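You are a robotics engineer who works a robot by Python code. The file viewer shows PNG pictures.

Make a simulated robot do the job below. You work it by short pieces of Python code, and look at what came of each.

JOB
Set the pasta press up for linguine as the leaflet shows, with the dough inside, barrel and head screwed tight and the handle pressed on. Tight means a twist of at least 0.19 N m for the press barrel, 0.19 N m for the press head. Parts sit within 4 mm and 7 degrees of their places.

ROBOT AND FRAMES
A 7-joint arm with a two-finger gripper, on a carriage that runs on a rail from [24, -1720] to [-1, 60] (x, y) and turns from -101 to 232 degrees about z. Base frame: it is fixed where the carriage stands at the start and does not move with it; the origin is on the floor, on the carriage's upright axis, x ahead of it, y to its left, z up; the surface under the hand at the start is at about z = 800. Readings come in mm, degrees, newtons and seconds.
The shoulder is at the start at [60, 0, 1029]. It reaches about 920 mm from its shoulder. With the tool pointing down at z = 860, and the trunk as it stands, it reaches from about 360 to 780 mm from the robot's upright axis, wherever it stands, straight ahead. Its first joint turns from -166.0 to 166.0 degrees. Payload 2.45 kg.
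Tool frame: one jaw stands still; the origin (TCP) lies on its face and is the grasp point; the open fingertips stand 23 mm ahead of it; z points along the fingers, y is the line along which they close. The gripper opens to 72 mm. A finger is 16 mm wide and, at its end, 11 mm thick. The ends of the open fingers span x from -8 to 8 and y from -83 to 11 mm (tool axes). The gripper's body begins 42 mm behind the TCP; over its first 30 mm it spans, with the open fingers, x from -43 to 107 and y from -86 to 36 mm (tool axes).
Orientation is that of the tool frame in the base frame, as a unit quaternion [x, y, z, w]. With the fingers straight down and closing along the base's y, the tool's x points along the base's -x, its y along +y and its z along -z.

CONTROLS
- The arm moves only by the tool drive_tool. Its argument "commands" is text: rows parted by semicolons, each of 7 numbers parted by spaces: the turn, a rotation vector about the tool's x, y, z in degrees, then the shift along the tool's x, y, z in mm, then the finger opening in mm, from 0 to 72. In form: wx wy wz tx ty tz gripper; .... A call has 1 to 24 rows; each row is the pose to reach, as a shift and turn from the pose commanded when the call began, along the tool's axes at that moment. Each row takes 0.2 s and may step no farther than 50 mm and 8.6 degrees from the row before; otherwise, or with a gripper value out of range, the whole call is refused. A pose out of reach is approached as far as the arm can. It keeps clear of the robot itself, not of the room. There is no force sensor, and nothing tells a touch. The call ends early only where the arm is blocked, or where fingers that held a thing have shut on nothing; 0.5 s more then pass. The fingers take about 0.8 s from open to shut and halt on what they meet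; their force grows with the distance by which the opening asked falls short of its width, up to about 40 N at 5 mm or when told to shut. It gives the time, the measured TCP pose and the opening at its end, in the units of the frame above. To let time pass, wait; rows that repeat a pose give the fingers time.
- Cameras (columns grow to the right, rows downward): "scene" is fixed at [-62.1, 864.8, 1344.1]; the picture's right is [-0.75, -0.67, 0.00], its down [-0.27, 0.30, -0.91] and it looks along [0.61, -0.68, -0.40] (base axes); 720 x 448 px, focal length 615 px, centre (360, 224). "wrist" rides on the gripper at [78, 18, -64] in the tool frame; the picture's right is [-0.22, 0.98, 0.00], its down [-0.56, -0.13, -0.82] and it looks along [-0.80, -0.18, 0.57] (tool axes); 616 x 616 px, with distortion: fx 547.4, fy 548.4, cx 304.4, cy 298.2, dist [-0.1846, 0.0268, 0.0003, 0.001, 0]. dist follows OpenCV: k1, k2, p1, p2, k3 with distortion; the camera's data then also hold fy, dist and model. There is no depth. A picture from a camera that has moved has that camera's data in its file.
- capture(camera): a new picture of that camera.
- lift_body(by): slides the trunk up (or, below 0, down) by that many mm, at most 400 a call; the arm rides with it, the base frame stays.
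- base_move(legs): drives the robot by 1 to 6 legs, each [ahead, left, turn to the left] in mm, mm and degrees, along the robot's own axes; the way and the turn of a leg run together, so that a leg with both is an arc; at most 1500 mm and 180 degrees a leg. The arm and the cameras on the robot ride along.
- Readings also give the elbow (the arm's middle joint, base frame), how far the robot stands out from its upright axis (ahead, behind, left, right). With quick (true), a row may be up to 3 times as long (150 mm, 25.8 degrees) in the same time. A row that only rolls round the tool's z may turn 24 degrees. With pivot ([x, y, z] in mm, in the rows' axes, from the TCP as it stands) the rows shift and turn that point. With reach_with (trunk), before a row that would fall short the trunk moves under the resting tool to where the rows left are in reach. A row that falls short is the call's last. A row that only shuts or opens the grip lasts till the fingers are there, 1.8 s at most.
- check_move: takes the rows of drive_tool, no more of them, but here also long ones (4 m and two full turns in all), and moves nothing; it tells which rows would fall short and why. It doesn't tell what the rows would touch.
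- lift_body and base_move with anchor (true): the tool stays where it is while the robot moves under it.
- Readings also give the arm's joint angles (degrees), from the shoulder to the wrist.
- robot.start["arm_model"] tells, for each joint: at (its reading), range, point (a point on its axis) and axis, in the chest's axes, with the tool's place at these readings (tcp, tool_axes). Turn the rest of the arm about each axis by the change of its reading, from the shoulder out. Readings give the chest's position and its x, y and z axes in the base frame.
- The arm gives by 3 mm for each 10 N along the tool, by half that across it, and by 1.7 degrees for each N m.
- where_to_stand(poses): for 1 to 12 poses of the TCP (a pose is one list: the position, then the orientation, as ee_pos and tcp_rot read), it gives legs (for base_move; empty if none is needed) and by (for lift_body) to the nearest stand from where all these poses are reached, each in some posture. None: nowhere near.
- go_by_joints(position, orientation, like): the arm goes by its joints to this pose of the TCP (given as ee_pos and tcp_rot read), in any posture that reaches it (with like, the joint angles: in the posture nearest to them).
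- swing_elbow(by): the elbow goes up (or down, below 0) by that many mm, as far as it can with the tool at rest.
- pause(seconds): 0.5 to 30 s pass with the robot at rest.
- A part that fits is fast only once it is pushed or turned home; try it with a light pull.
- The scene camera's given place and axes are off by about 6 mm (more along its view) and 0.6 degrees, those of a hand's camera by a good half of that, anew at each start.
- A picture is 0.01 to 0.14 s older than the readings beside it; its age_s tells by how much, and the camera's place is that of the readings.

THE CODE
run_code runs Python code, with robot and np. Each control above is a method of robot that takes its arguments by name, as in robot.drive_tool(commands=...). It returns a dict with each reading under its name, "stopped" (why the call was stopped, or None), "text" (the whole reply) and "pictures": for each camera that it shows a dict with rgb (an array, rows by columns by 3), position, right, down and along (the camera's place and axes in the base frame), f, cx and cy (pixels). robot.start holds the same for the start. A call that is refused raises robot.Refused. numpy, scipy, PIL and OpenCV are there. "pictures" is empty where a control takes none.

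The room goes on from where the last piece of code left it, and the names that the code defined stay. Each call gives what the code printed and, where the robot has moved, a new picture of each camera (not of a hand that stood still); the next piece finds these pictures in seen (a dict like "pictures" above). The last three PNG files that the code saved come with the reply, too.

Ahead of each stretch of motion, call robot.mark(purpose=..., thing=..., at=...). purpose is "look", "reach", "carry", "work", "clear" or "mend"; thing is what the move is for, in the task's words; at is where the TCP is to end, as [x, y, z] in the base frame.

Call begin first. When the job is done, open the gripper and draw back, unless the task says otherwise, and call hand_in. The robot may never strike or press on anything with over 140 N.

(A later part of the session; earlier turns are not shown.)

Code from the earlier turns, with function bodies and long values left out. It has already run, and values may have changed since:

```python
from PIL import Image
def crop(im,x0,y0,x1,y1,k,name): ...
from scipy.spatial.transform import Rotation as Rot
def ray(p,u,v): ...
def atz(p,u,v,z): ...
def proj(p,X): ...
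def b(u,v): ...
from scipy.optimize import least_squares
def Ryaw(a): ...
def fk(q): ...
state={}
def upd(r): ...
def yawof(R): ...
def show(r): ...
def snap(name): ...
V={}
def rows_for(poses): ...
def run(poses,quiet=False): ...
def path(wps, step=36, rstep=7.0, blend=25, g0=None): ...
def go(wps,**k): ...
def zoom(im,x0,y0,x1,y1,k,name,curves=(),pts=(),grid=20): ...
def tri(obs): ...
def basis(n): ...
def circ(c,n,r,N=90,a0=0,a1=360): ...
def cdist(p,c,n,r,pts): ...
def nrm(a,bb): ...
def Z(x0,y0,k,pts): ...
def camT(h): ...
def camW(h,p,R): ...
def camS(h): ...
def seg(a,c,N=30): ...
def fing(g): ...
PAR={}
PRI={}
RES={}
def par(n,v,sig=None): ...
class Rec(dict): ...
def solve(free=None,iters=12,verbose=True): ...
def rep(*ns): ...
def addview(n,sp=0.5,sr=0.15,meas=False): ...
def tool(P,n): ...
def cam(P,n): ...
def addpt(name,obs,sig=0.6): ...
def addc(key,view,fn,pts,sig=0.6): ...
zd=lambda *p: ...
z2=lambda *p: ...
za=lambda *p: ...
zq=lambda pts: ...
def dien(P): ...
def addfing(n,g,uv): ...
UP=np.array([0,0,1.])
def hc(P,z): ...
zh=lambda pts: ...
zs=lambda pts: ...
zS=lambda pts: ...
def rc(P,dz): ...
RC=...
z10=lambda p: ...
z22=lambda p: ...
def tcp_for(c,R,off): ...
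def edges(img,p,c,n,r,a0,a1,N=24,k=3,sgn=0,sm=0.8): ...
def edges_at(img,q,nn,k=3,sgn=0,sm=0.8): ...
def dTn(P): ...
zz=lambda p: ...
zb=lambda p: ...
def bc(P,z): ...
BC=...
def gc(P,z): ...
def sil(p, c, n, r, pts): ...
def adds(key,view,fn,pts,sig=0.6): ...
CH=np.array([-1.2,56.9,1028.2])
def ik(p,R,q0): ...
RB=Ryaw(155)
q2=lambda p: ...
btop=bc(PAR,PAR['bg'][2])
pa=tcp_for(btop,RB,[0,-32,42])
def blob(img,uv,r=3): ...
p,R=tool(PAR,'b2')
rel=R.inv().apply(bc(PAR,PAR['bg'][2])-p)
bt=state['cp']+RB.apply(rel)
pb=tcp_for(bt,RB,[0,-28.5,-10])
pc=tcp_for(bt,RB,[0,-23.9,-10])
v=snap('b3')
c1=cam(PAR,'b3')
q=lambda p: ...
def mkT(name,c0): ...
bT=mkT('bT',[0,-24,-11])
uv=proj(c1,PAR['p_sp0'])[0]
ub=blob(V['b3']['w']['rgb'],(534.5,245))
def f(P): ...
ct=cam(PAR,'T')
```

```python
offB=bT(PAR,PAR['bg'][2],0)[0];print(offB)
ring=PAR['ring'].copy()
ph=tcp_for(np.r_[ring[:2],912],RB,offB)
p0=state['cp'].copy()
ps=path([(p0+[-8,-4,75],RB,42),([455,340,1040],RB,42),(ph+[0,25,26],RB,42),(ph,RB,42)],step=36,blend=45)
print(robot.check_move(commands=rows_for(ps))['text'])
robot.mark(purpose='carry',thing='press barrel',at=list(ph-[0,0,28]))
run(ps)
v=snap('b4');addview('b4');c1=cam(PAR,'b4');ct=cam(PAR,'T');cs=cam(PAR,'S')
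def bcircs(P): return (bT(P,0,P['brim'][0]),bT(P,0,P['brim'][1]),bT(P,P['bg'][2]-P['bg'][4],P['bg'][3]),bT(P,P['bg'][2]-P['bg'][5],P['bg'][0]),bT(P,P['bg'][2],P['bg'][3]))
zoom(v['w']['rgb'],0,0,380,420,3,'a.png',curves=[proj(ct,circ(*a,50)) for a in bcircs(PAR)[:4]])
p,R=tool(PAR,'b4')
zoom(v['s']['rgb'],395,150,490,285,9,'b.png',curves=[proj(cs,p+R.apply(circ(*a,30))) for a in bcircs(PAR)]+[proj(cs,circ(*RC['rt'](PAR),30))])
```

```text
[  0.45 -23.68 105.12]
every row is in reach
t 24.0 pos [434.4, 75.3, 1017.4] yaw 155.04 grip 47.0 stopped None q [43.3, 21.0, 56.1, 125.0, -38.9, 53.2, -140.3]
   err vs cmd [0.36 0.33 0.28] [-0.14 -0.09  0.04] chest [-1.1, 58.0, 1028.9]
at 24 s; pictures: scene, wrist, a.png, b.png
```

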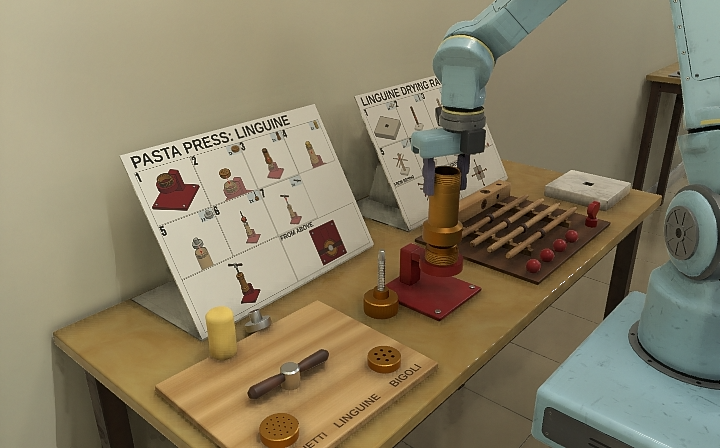

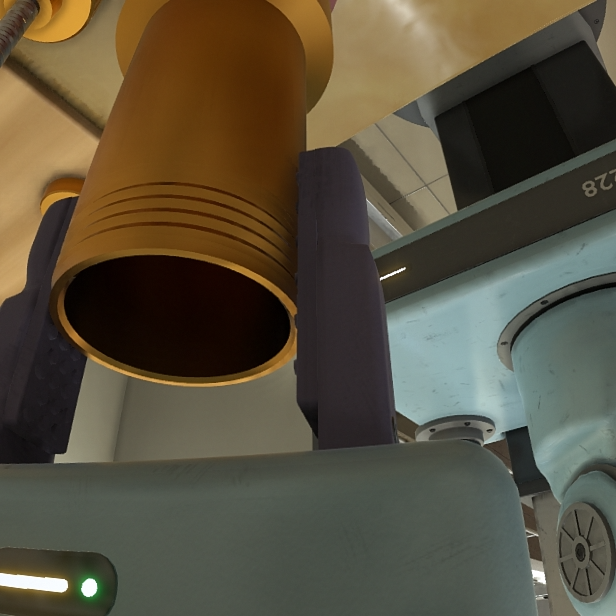

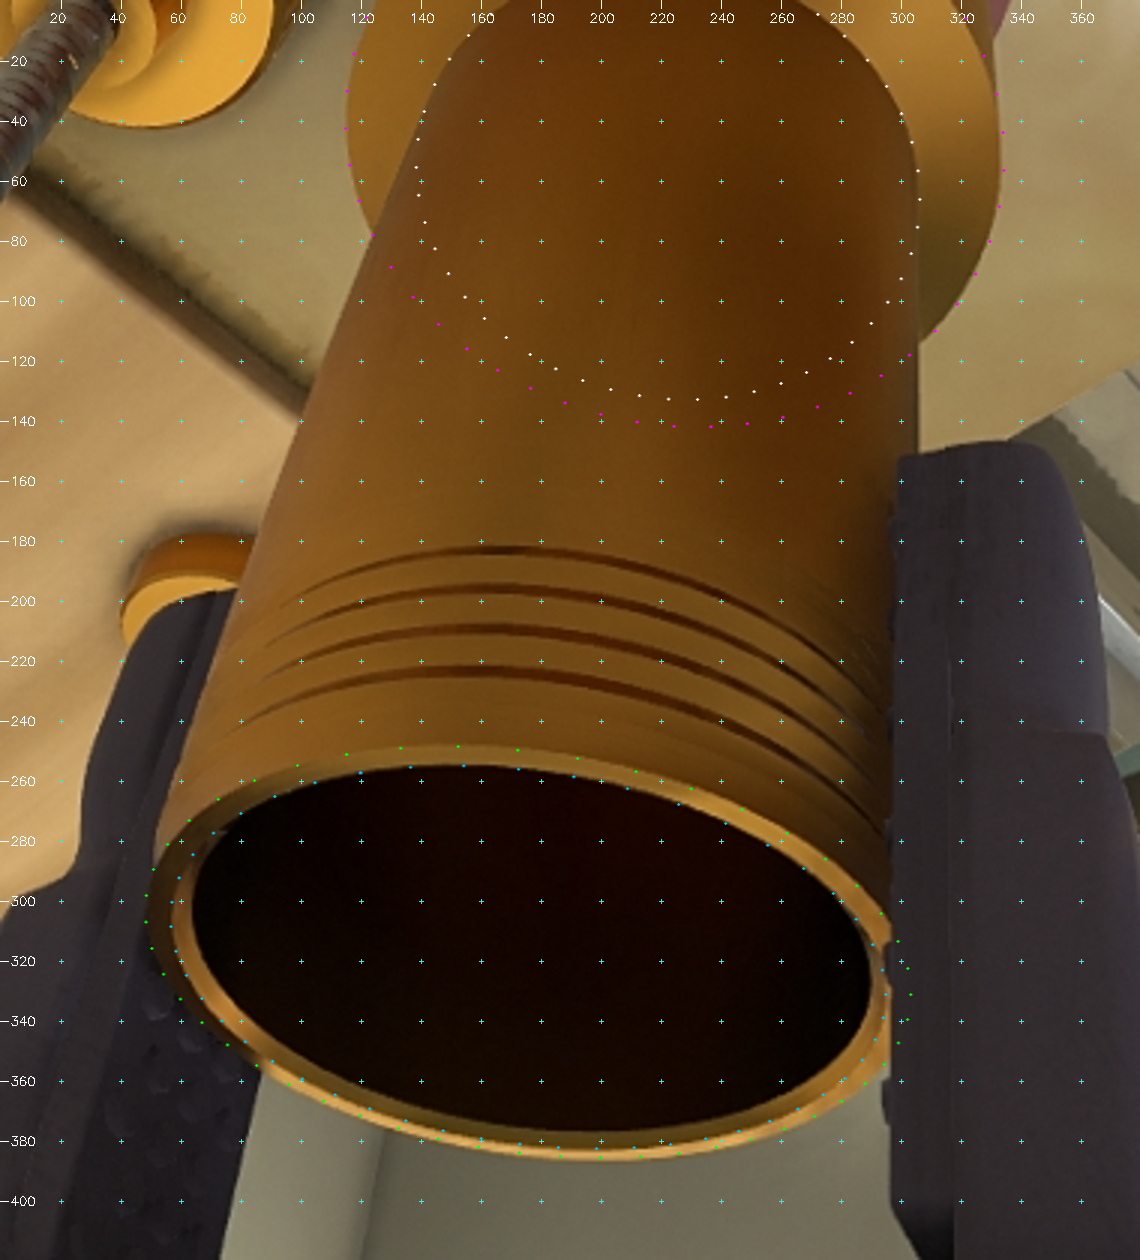

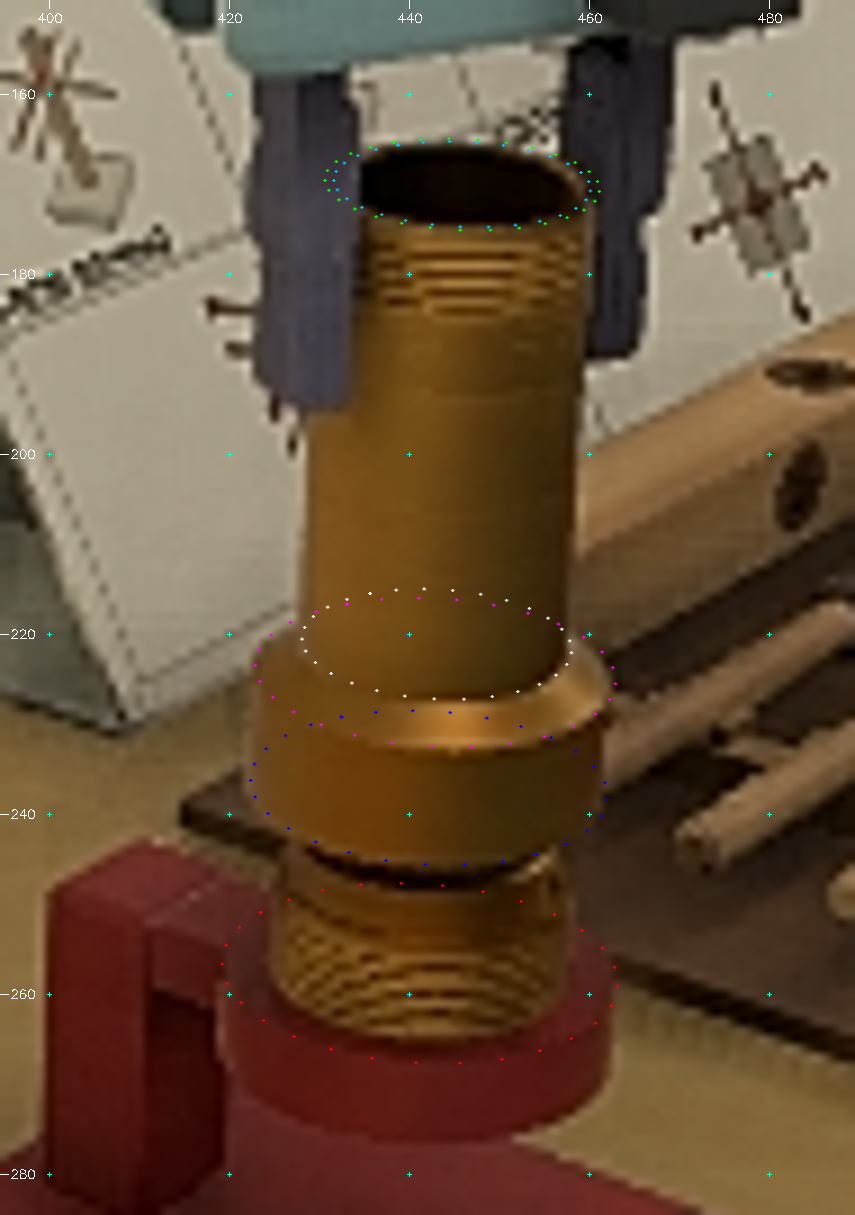

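```python
def siledges(img,p,c,n,r,s0,s1,side,N=8,k=2.5):
    c=np.array(c,float);n=np.array(n,float);e=p['position']-c;e-=n*(e@n);D=np.linalg.norm(e);e/=D;t=np.cross(n,e)
    o=c+r*(e*r/D+side*t*np.sqrt(1-(r/D)**2));X=o+np.outer(np.linspace(s0,s1,N),n)
    q=proj(p,X);tt=proj(p,X+n*0.1)-q;tt/=np.linalg.norm(tt,axis=1)[:,None]
    return edges_at(img,q,np.c_[tt[:,1],-tt[:,0]],k,sm=0.5)
imS=V['b4']['s']['rgb'];p,R=tool(PAR,'b4')
c,n,_=bT(PAR,0,0);c=p+R.apply(c);n=R.apply(n)
for nm,cc,nn,r,s0,s1 in(('tube',c,n,PAR['bg'][0],40,80),('collar',c,n,PAR['bg'][3],97,110),('ring',PAR['ring'],-UP,27.3,5,14),('red',PAR['ring'],-UP,36.2,24,33)):
    print(nm,[np.round(sil(cs,cc,nn,r,siledges(imS,cs,cc,nn,r,s0,s1,sd,5,2)),2) for sd in(1,-1)],siledges(imS,cs,cc,nn,r,s0,s1,1,2,2))
# head in d3,d4,b4
par('hrim',[27.2],0.5)
HT=lambda P:(hc(P,P['headg'][1]),UP,P['hrim'][0]);HB=lambda P:(hc(P,P['headg'][1]),UP,P['headg'][2]);HBT=lambda P:(hc(P,P['headg'][1]+P['headg'][3]),UP,P['headg'][2])
zoom(V['b4']['w']['rgb'],0,0,120,80,10,'a.png',curves=[proj(c1,circ(*f(PAR),50)) for f in(HT,HB,HBT)],grid=10)
zoom(V['d4']['w']['rgb'],430,0,616,180,7,'b.png',curves=[proj(cam(PAR,'d4'),circ(*f(PAR),50)) for f in(HT,HB,HBT)],grid=20)
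```

```text
tube [array([1.64, 0.51, 0.26, 0.14, 0.77]), array([-0.38, -0.88, -0.63, -1.01, -0.76])] [[427.63 193.13]
 [427.49 216.22]]
collar [array([ 0.4 , -0.76,  1.17,  1.17, -0.12]), array([-1.27, -0.14, -0.9 , -0.9 , -0.9 ])] [[422.41 225.65]
 [422.62 232.89]]
ring [array([-0.61, -0.61,  0.26,  0.14,  0.14]), array([-0.74, -0.74, -0.62, -0.62, -0.5 ])] [[425.49 248.8 ]
 [424.53 253.62]]
red [array([0.51, 0.51, 0.51, 0.39, 0.39]), array([-0.5 , -0.38, -0.26, -0.26, -0.14])] [[418.56 258.8 ]
 [418.5  263.59]]
at 24 s; pictures: a.png, b.png
```

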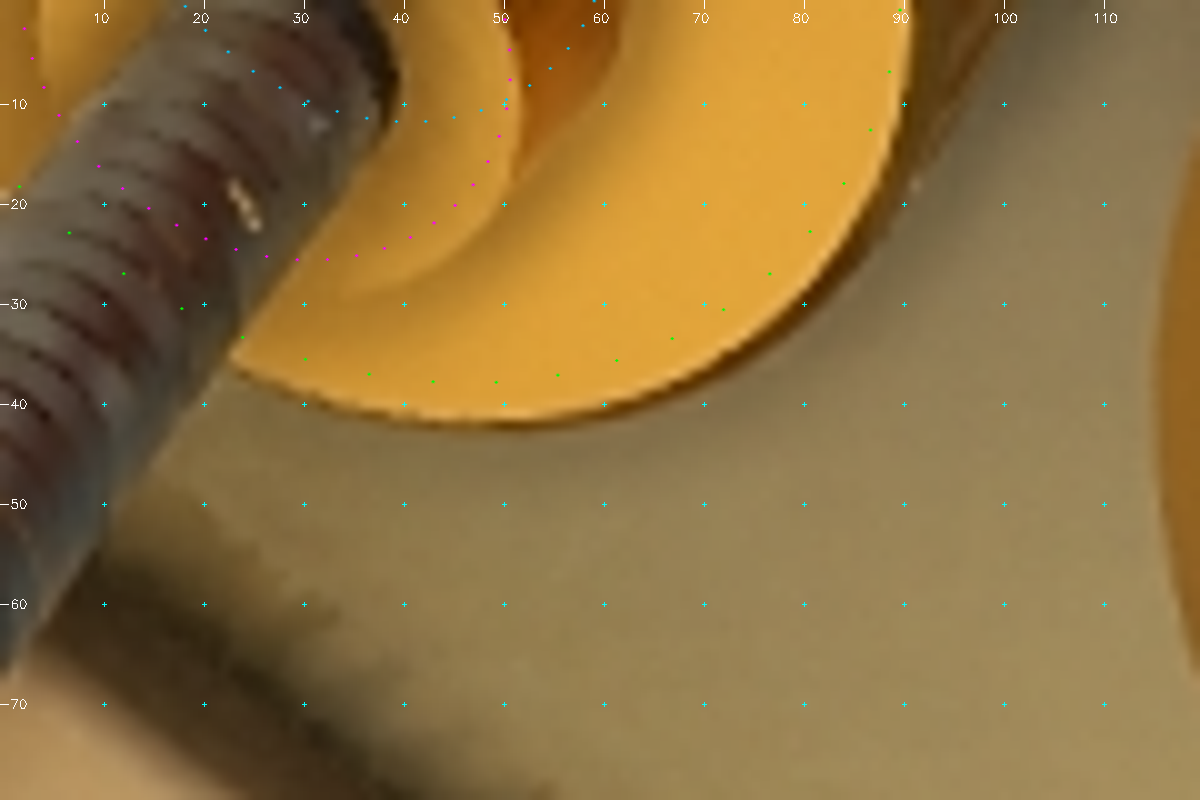

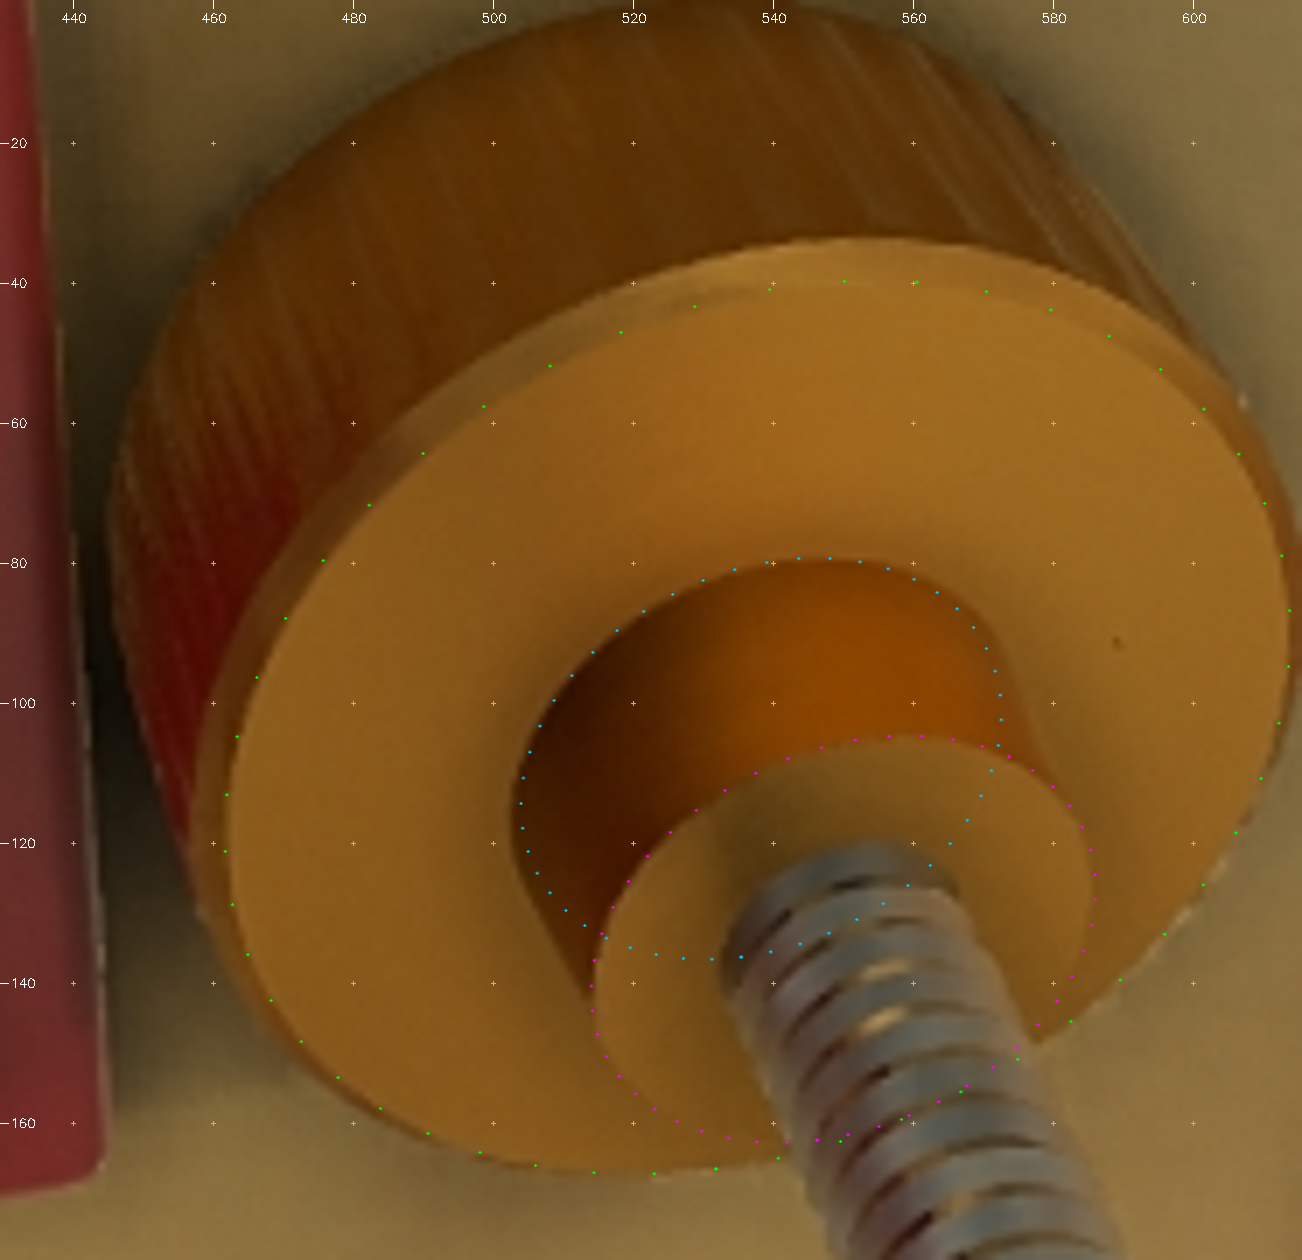

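```python
addc('htop','b4',HT,Z(0,0,10,[(250,367),(350,403),(480,420),(600,404),(720,357),(820,273),(885,160),(912,30)]))
addc('hbt','b4',HBT,Z(0,0,10,[(42,50),(400,283),(470,235),(515,160),(517,70),(492,15)]),1)
addc('htop','d4',HT,Z(430,0,7,[(228,820),(255,690),(330,555),(450,430),(300,1025),(400,1107),(520,1160),(650,1173),(750,1163),(1100,985),(1200,885),(1262,770),(1288,640),(1260,505)]))
addc('hb','d4',HB,Z(430,0,7,[(512,820),(545,718),(630,630),(740,574),(840,558),(930,580)]))
addc('hbt','d4',HBT,Z(430,0,7,[(595,975),(625,885),(710,800),(820,749),(920,735),(1020,760)]))
def bW(P,n,dz,r):
    p,R=tool(P,n);c,nn,_=bT(P,dz,r);return p+R.apply(c),R.apply(nn),r
adds('b4tube','S',lambda P:bW(P,'b4',60,P['bg'][0]),np.vstack([siledges(imS,cs,c,n,24,50,80,sd,8,2) for sd in(1,-1)]),0.5)
adds('ringS','S',lambda P:(P['ring'],UP,26.9),np.vstack([siledges(imS,cs,PAR['ring'],-UP,27.3,7,14,sd,4,2) for sd in(1,-1)]),0.5)
adds('redS','S',lambda P:(P['ring'],UP,P['rg'][5]),np.vstack([siledges(imS,cs,PAR['ring'],-UP,36.2,24,33,sd,4,2) for sd in(1,-1)]),0.5)
addc('b4c1','S',lambda P:bW(P,'b4',P['bg'][2]-P['bg'][4],P['bg'][3]),Z(395,150,9,[(400,745),(450,747),(500,744),(560,730)]),0.5)
addc('b4ti','S',lambda P:bW(P,'b4',0,21.4),Z(395,150,9,[(400,147),(460,143),(520,153),(577,190),(530,221),(470,228),(400,222)]),0.5)
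PRI['v_b4']=(np.zeros(6),np.array([.7,.7,.7,.2,.2,.2]))
solve();rep('he','ring','v_b4','bT','bTn','head')
print(bW(PAR,'b4',PAR['bg'][2],0),PAR['ring'])
```

```text
it 3 {'p_l5@S': 1.6, 'headside@d1': 1.1, 'headbot@d1': 1.5, 'bossb@d1': 1.6, 'rt@s2': 1.1, 'rb@s2': 1.1, 'dieTbot@T': 1.1, 'ro@d3': 1.3, 'si@d3': 1.2, 'p_screwB@d3': 1.1, 'tb@d4': 1.9, 'bro@b2': 1.8, 'bri@b2': 1.7, 'bTro@T': 1.2, 'bTc1@T': 2.1, 'hb@d4': 1.6}
he [-0.36 -0.01  0.32  0.02  0.01 -0.04] +- [0.36 0.37 0.4  0.08 0.08 0.12]
ring [444.18  96.32 894.06] +- [0.44 0.41 0.55]
v_b4 [ 0.54 -0.1  -0.47 -0.09 -0.12 -0.1 ] +- [0.52 0.56 0.46 0.15 0.15 0.18]
bT [ -0.07 -24.02 -10.62] +- [0.34 0.28 0.38]
bTn [0.37 0.22] +- [0.12 0.09]
head [492.8  193.24] +- [0.42 0.34]
(array([445.57,  95.8 , 911.71]), array([ 0.01, -0.01, -1.  ]), 0) [444.18  96.32 894.06]
at 24 s; pictures: none, as the robot has not moved
```

```python
nB=nrm(0.25,0.12);RcB=Rot.align_vectors([[0,0,1]],[nB])[0]
offB=bT(PAR,PAR['bg'][2],0)[0]
cur=state['cp']+state['cR'].apply(offB);err=bW(PAR,'b4',PAR['bg'][2],0)[0]-cur;print(cur,err)
AXB=PAR['ring'][:2]-err[:2]
def poseB(yaw,zb,g,ax=None,dy=0):
    R=Ryaw(yaw)*RcB;ax=AXB if ax is None else ax
    return (tcp_for(np.r_[ax,zb],R,offB-[0,dy,0]),R,g)
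robot.mark(purpose='carry',thing='press barrel',at=list(poseB(155,885,42)[0]))
run([poseB(155,z,42) for z in(907,900,895,891,888,885.3)])
v=snap('b5');addview('b5',0.7,0.2);c1=cam(PAR,'b5');cs=cam(PAR,'S');ct=cam(PAR,'T')
def fkp(n): return fk(V[n]['q'])[0]+CH
print(fkp('b4')-V['b4']['cp'],fkp('b5')-V['b5']['cp'])
def showbar(v,zb,name='b.png'):
    c=np.r_[PAR['ring'][:2],zb];g=PAR['bg']
    zoom(v['s']['rgb'],405,165,480,285,10,name,curves=[proj(cs,circ(c+[0,0,h],UP,r,30)) for h,r in((g[2],21.4),(g[5],g[0]),(g[4],g[3]),(0,g[3]))])
showbar(v,885)
zoom(v['w']['rgb'],0,0,380,420,3,'a.png',curves=[proj(ct,circ(*a,50)) for a in bcircs(PAR)[:4]]+[proj(c1,circ(*HT(PAR),50))])
```

```text
[444.62  96.06 912.12] [ 0.95 -0.26 -0.4 ]
t 25.3 pos [434.4, 74.5, 997.4] yaw 155.04 grip 47.0 stopped None q [41.1, 23.4, 53.8, 126.3, -40.9, 50.2, -136.9]
   err vs cmd [ 1.43 -0.6   7.15] [-0.03  0.14  0.04] chest [-1.5, 57.5, 1030.0]
[-0.45  0.16 -0.99] [ 0.75 -0.6   5.49]
at 25 s; pictures: scene, wrist, b.png, a.png
```

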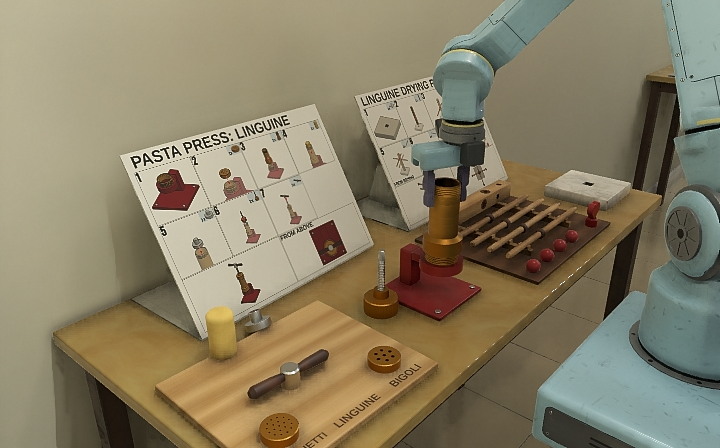

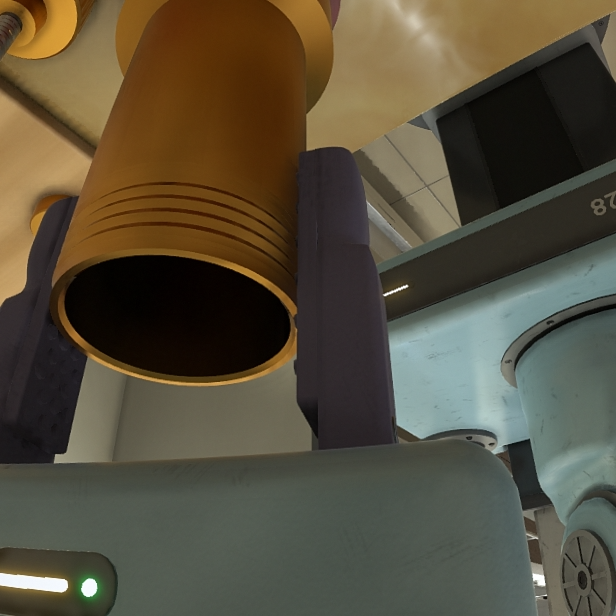

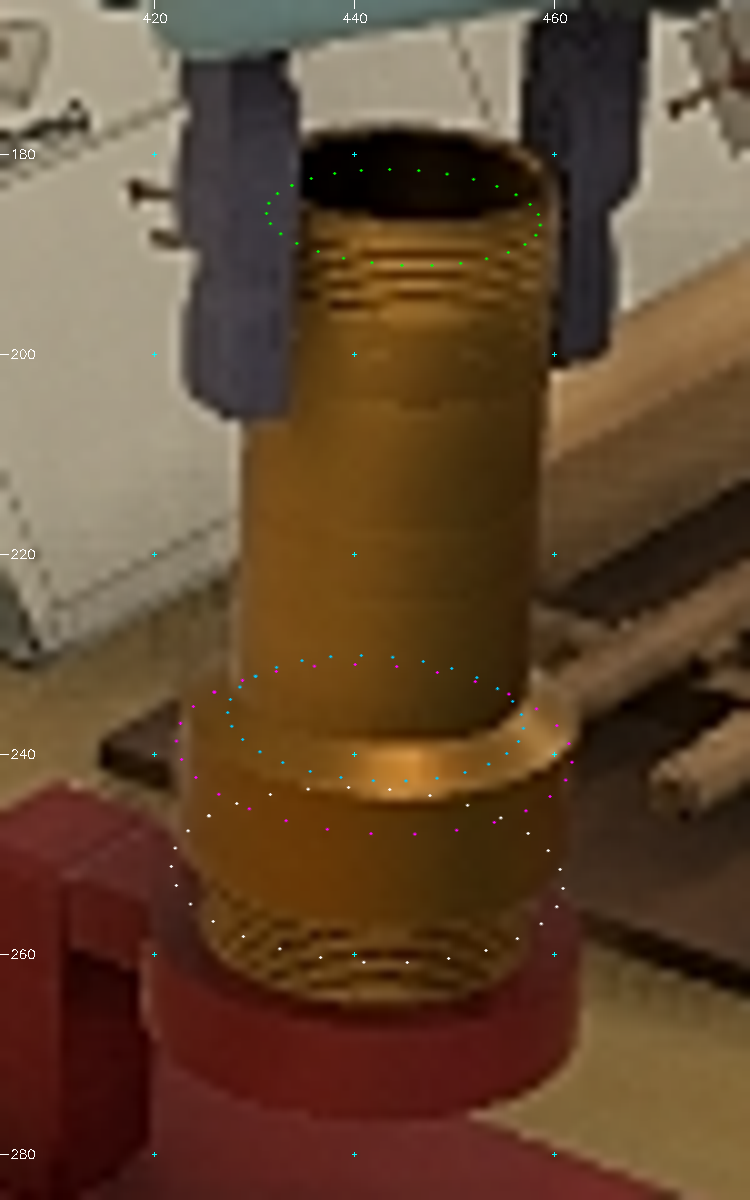

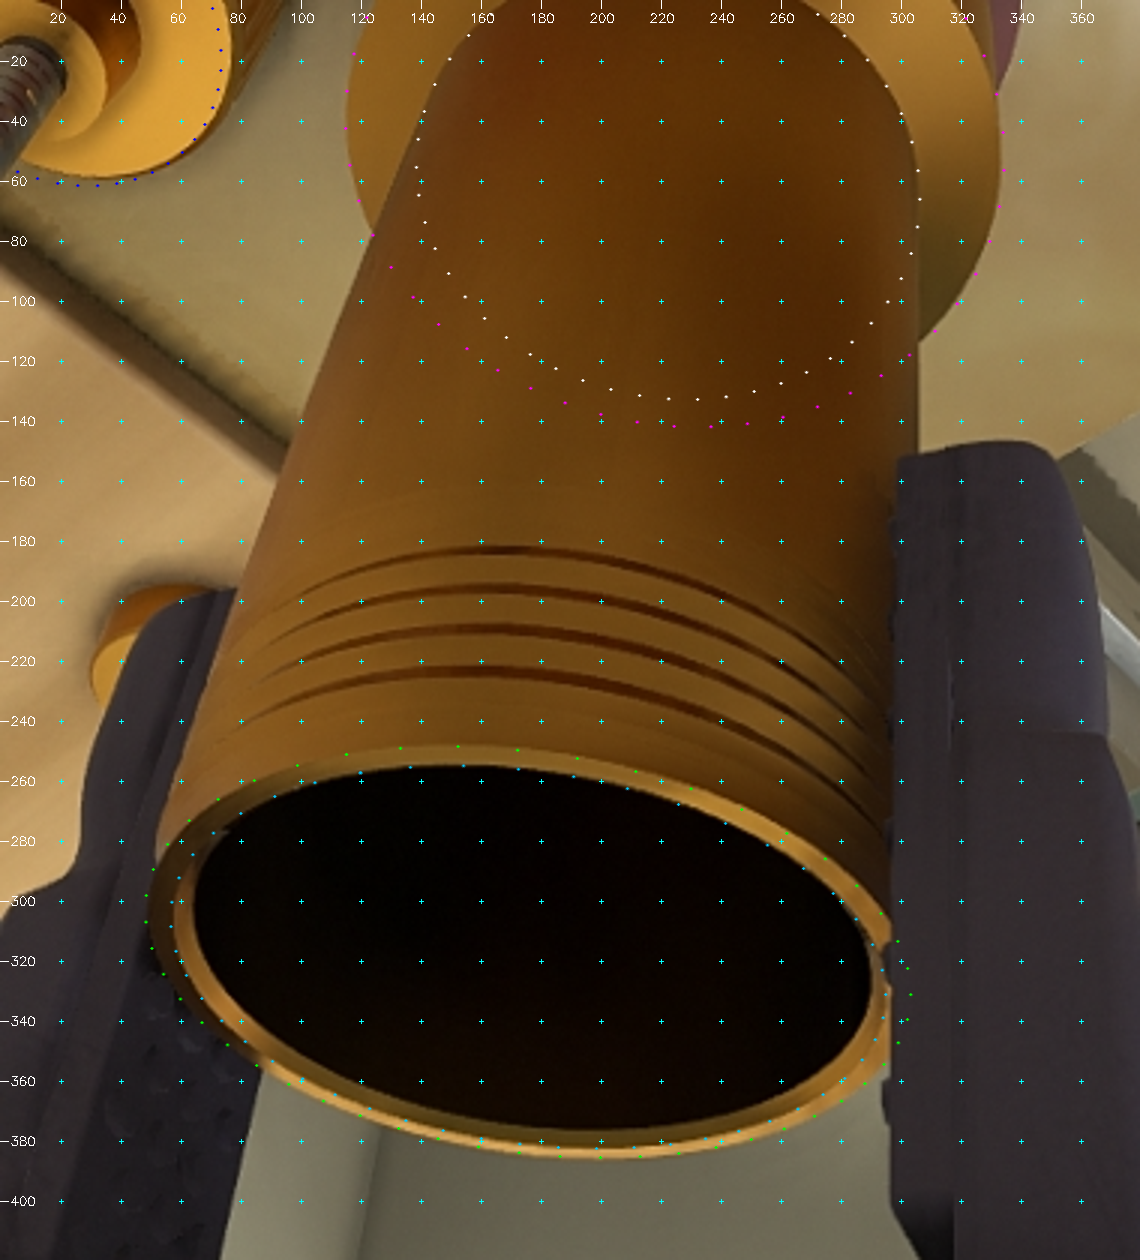

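```python
def barS(v,zb0):
    imS=v['s']['rgb'];g=PAR['bg'];c=np.r_[PAR['ring'][:2],zb0];rt=np.r_[cs['right'][:2],0]
    out=[]
    for r,s0,s1 in((g[0],36,70),(g[3],8,20)):
        e=[sil(cs,c,UP,r,siledges(imS,cs,c,UP,r,s0,s1,sd,10,2)) for sd in(1,-1)]
        out.append((np.median(e[1])-np.median(e[0]))/2*1.66)
    pts=np.vstack([edges(imS,cs,c+[0,0,g[2]],UP,21.4,a-25,a+25,6,2,sgn=1,sm=0.5) for a in(124,304)])
    o=least_squares(lambda x:cdist(cs,c+[0,0,g[2]+x[0]],UP,21.4+x[1],pts),[0,0])
    return np.round(out,2),round(zb0+o.x[0],2)
print(barS(V['b4'],912),barS(V['b5'],892))
addview('b5',1.0,0.25,meas=True);c1=cam(PAR,'b5')
pts=edges(V['b5']['w']['rgb'],c1,*HT(PAR),60,190,14,4,sgn=-1)
addc('htop','b5',HT,pts)
imS=V['b5']['s']['rgb'];c=np.r_[PAR['ring'][:2],892]
adds('b5tube','S',lambda P:bW(P,'b5',60,P['bg'][0]),np.vstack([siledges(imS,cs,c,UP,24,36,70,sd,8,2) for sd in(1,-1)]),0.5)
solve();rep('v_b5','ring');print(bW(PAR,'b5',PAR['bg'][2],0),bW(PAR,'b4',PAR['bg'][2],0))
zoom(V['b5']['w']['rgb'],0,0,380,100,4,'a.png',pts=pts,curves=[proj(cam(PAR,'b5'),circ(*RC['rt'](PAR),200))])
Image.fromarray(V['d1']['w']['rgb'][330:450,445:550][::-1,::-1]).resize((1050,1200),Image.BICUBIC).save('b.png')
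Image.fromarray(V['s2']['w']['rgb'][415:465,165:230][::-1,::-1]).resize((975,750),Image.BICUBIC).save('c.png')
```

```text
(array([0.71, 0.21]), np.float64(911.88)) (array([-0.18,  0.37]), np.float64(892.19))
it 1 {'p_l5@S': 1.6, 'headside@d1': 1.1, 'headbot@d1': 1.5, 'bossb@d1': 1.6, 'rt@s2': 1.1, 'rb@s2': 1.1, 'dieTbot@T': 1.1, 'ro@d3': 1.3, 'si@d3': 1.2, 'p_screwB@d3': 1.1, 'tb@d4': 1.9, 'bro@b2': 1.8, 'bri@b2': 1.7, 'bTro@T': 1.2, 'bTc1@T': 2.1, 'hb@d4': 1.6}
v_b5 [-0.08 -0.23 -0.09 -0.03 -0.02 -0.02] +- [0.62 0.74 0.89 0.18 0.19 0.22]
ring [444.17  96.36 894.08] +- [0.41 0.39 0.54]
(array([444.37,  95.63, 892.33]), array([-0., -0., -1.]), 0) (array([445.57,  95.83, 911.73]), array([ 0.01, -0.01, -1.  ]), 0)
at 25 s; pictures: a.png, b.png, c.png
```

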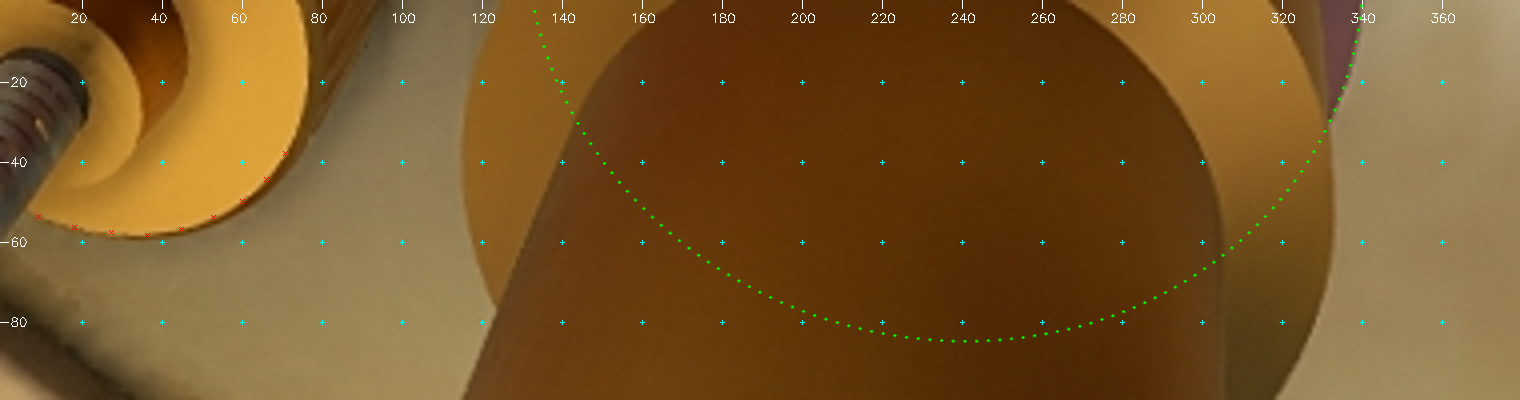

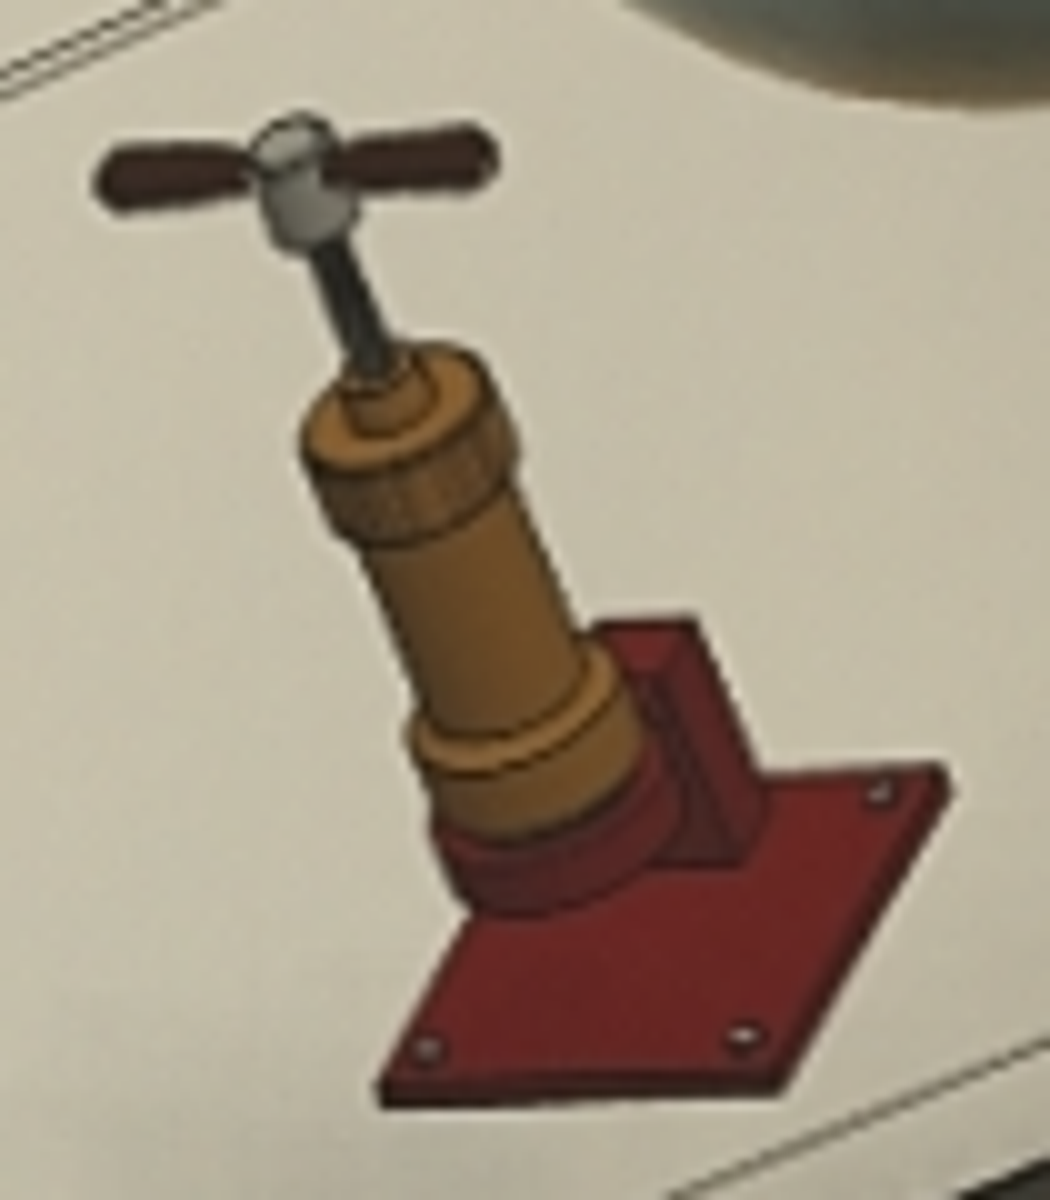

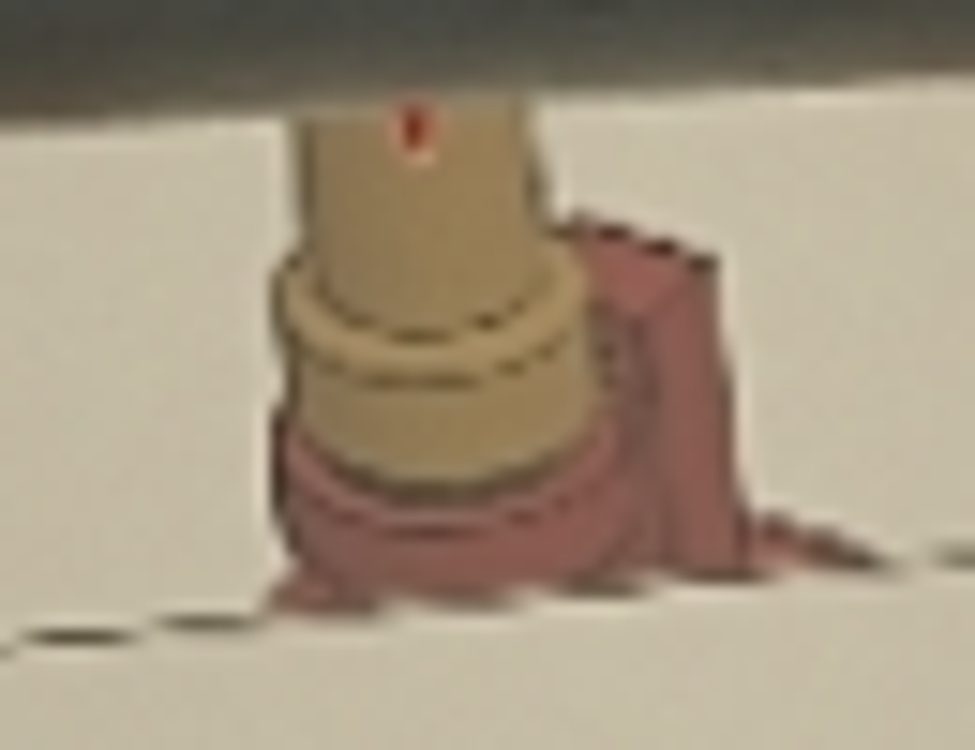

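```python
AXB=PAR['ring'][:2]+[-0.1,0.1]
def screw(posefn,y0,y1,z0,z1,g,step=15,zstart=None):
    n=int(np.ceil(abs(y1-y0)/step+1));vv=np.ones(n);vv[0]=.5;vv[-1]=.5;u=np.cumsum(vv)/vv.sum()
    return [posefn(y0+(y1-y0)*a,z0+(z1-z0)*a,g) for a in u]
ps=screw(poseB,155,-145,888,885.5,42)
print(robot.check_move(commands=rows_for(ps))['text'])
ps=screw(poseB,155,0,888,886.7,42)
robot.mark(purpose='work',thing='press barrel',at=list(ps[-1][0]))
try:
    run(ps)
    v=snap('b6');print(fkp('b6')-v['cp'],barS(v,891));showbar(v,891)
except robot.Refused as e: print('refused',e)
```

```text
would fall short: row 13, 14, 15, 16, 17, 18, 19, 20, 21 (row 13: joint 7 at its end (1 is at the shoulder); short by 1.0 mm and 111.0 degrees; another posture of the arm reaches the last pose; with reach_with the robot looks for a place from which the rows are in reach)
refused row 2 steps farther than a row can; nothing moved
at 25 s; pictures: scene, wrist
```

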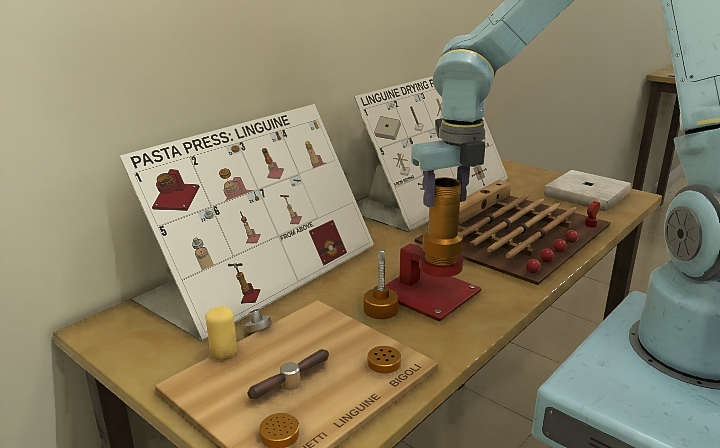

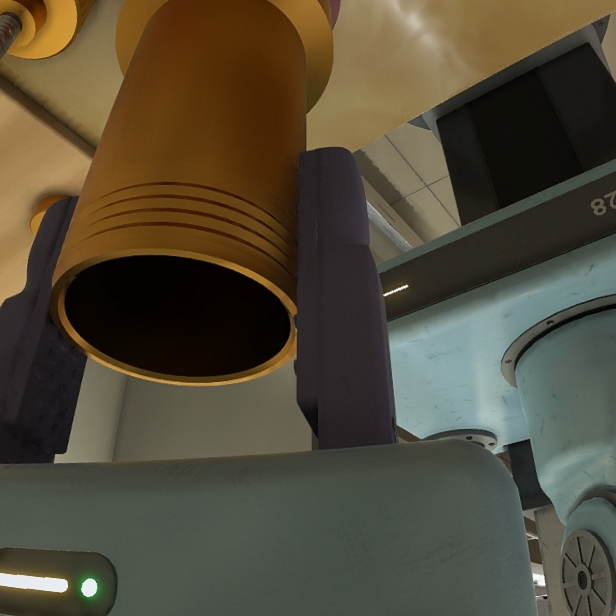

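```python
def rows_piv(poses,piv):
    out=[];prev=np.zeros(3);piv=np.array(piv,float)
    for p,R,g in poses:
        t=state['cR'].inv().apply(np.array(p)+R.apply(piv)-state['cp'])-piv
        w=np.degrees((state['cR'].inv()*R).as_rotvec());a=np.linalg.norm(w)
        if a>1e-6:
            w=min([w/a*(a+360*k) for k in(-1,0,1)],key=lambda x:np.linalg.norm(x-prev))
        prev=w;out.append(' '.join('%.4f'%x for x in [*w,*t,g]))
    return '; '.join(out)
def runp(poses,piv):
    assert len(poses)<=24
    r=robot.drive_tool(commands=rows_piv(poses,piv),pivot=[float(x) for x in piv]);upd(r)
    state['cp']=np.array(poses[-1][0],float);state['cR']=poses[-1][1];state['g']=poses[-1][2];show(r)
    if r['stopped']: print(r['text'])
    return r
PIVB=np.array([0.15,-23.9,0]);LB=offB[2]
def poseB(yaw,zb,g,dy=0):
    R=Ryaw(yaw);return (tcp_for(np.r_[AXB,zb+LB],R,PIVB-[0,dy,0]),R,g)
ps=screw(poseB,155,0,888,886.7,42)
try:
    runp(ps,PIVB)
    v=snap('b6');print(fkp('b6')-v['cp'],barS(v,891));showbar(v,891)
except robot.Refused as e: print('refused',e)
```

```text
refused row 2 steps farther than a row can; nothing moved
at 25 s; pictures: scene, wrist
```

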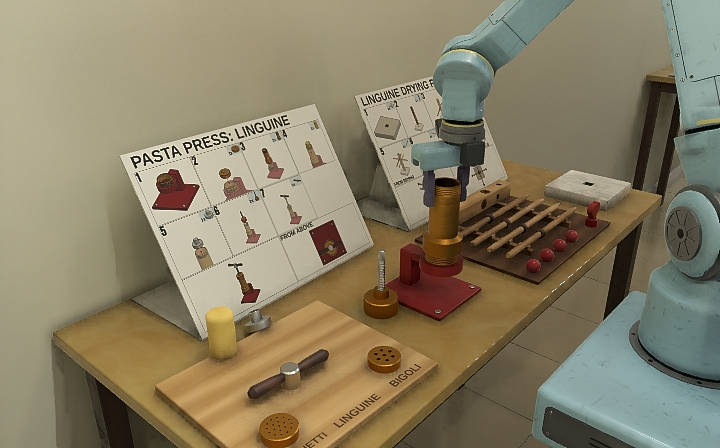

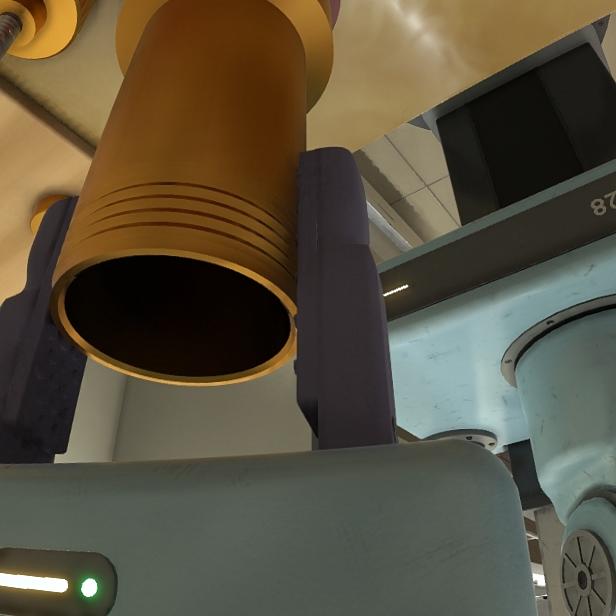

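```python
ps=screw(poseB,155,0,888,886.7,42,step=8.4)
runp(ps,PIVB)
v=snap('b6');print(fkp('b6')-v['cp'],barS(v,891));showbar(v,891)
```

```text
t 29.7 pos [444.5, 120.2, 995.9] yaw 0.00 grip 47.0 stopped None q [4.9, 17.8, 16.9, 123.9, -20.2, 45.5, 5.9]
   err vs cmd [ 0.28 -0.16  4.2 ] [-0.11 -0.23  0.  ] chest [-1.3, 57.3, 1029.7]
[ 0.01 -0.91  3.37] (array([-0.13,  0.53]), np.float64(891.23))
at 30 s; pictures: scene, wrist, b.png
```

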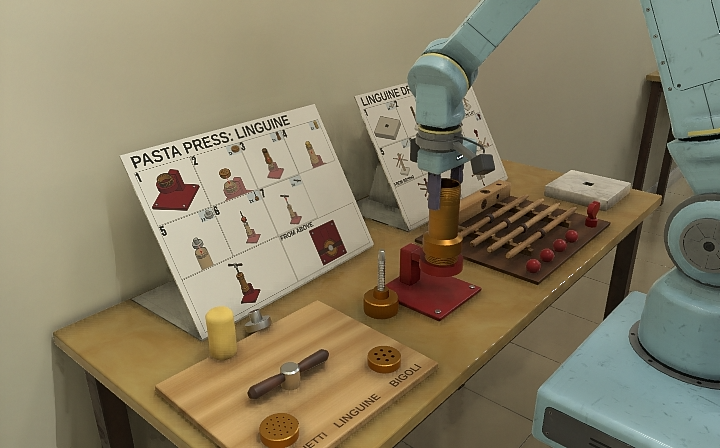

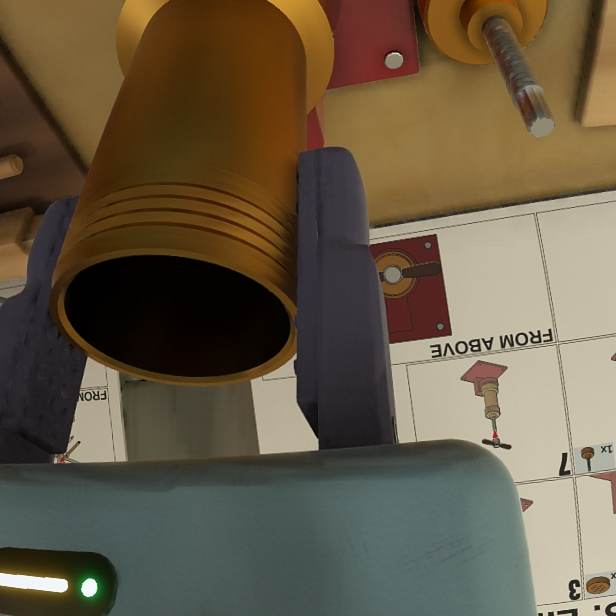

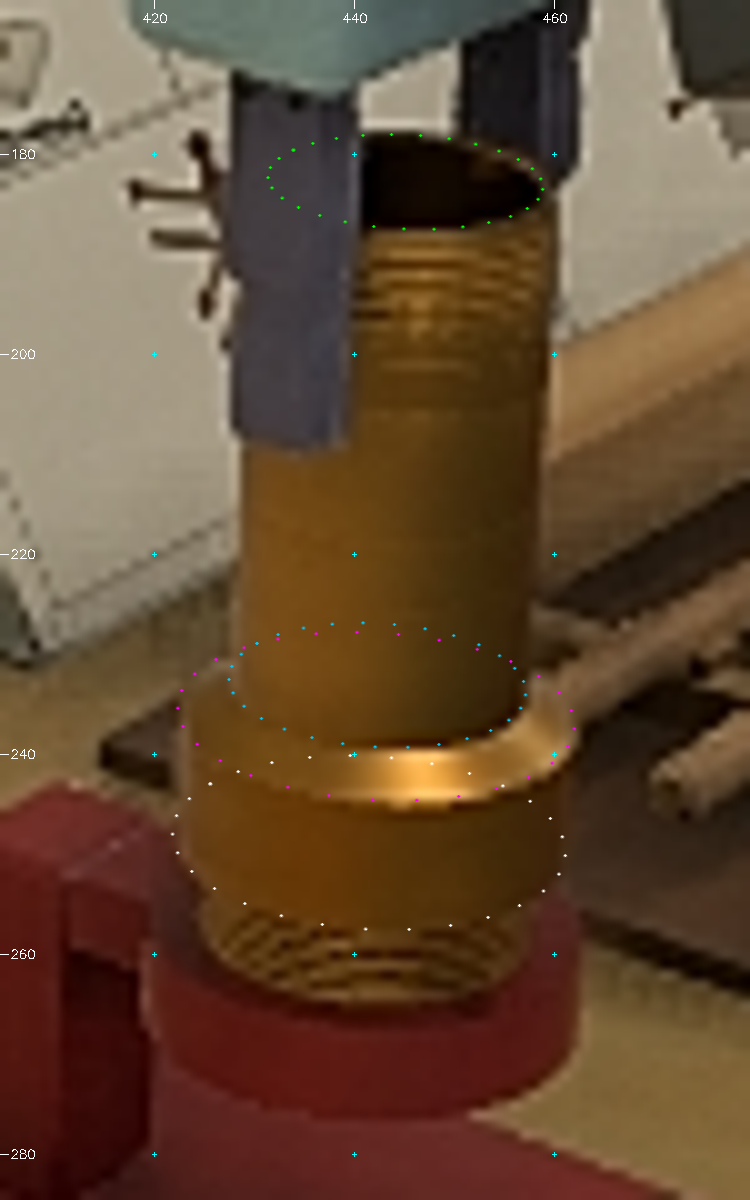

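```python
def chk(ps): return robot.check_move(commands=rows_piv(ps,[0,0,0]))['text']
for ye in(-160,-170): print(ye,chk(screw(poseB,0,ye,888,886.7,42)))
ps=screw(poseB,0,-160,888.5,887.3,42,step=18)
robot.mark(purpose='work',thing='press barrel',at=list(ps[-1][0]))
try: runp(ps,PIVB)
except robot.Refused as e:
    print('refused',e)
    try: runp(screw(poseB,0,-160,888,888,42,step=16),PIVB)
    except robot.Refused as e:
        print('refused',e);runp(screw(poseB,0,-160,888.5,887.3,42,step=8.4),PIVB)
v=snap('b7');print(fkp('b7')-v['cp'],barS(v,890));showbar(v,890)
Image.fromarray(V['b6']['w']['rgb'][330:616,400:616][::-1,::-1]).resize((864,1144),Image.BICUBIC).save('a.png')
```

```text
-160 every row is in reach
-170 every row is in reach
refused row 1 steps farther than a row can; nothing moved
refused row 2 steps farther than a row can; nothing moved
t 34.2 pos [452.7, 73.1, 994.6] yaw -159.96 grip 47.0 stopped None q [-20.4, 18.8, -21.7, 123.4, -1.2, 46.1, 139.3]
   err vs cmd [ 0.6  -0.85  2.3 ] [0.11 0.02 0.04] chest [-1.0, 57.6, 1029.7]
[-0.64 -0.98  1.11] (array([-0.13,  0.53]), np.float64(888.5))
at 34 s; pictures: scene, wrist, b.png, a.png
```

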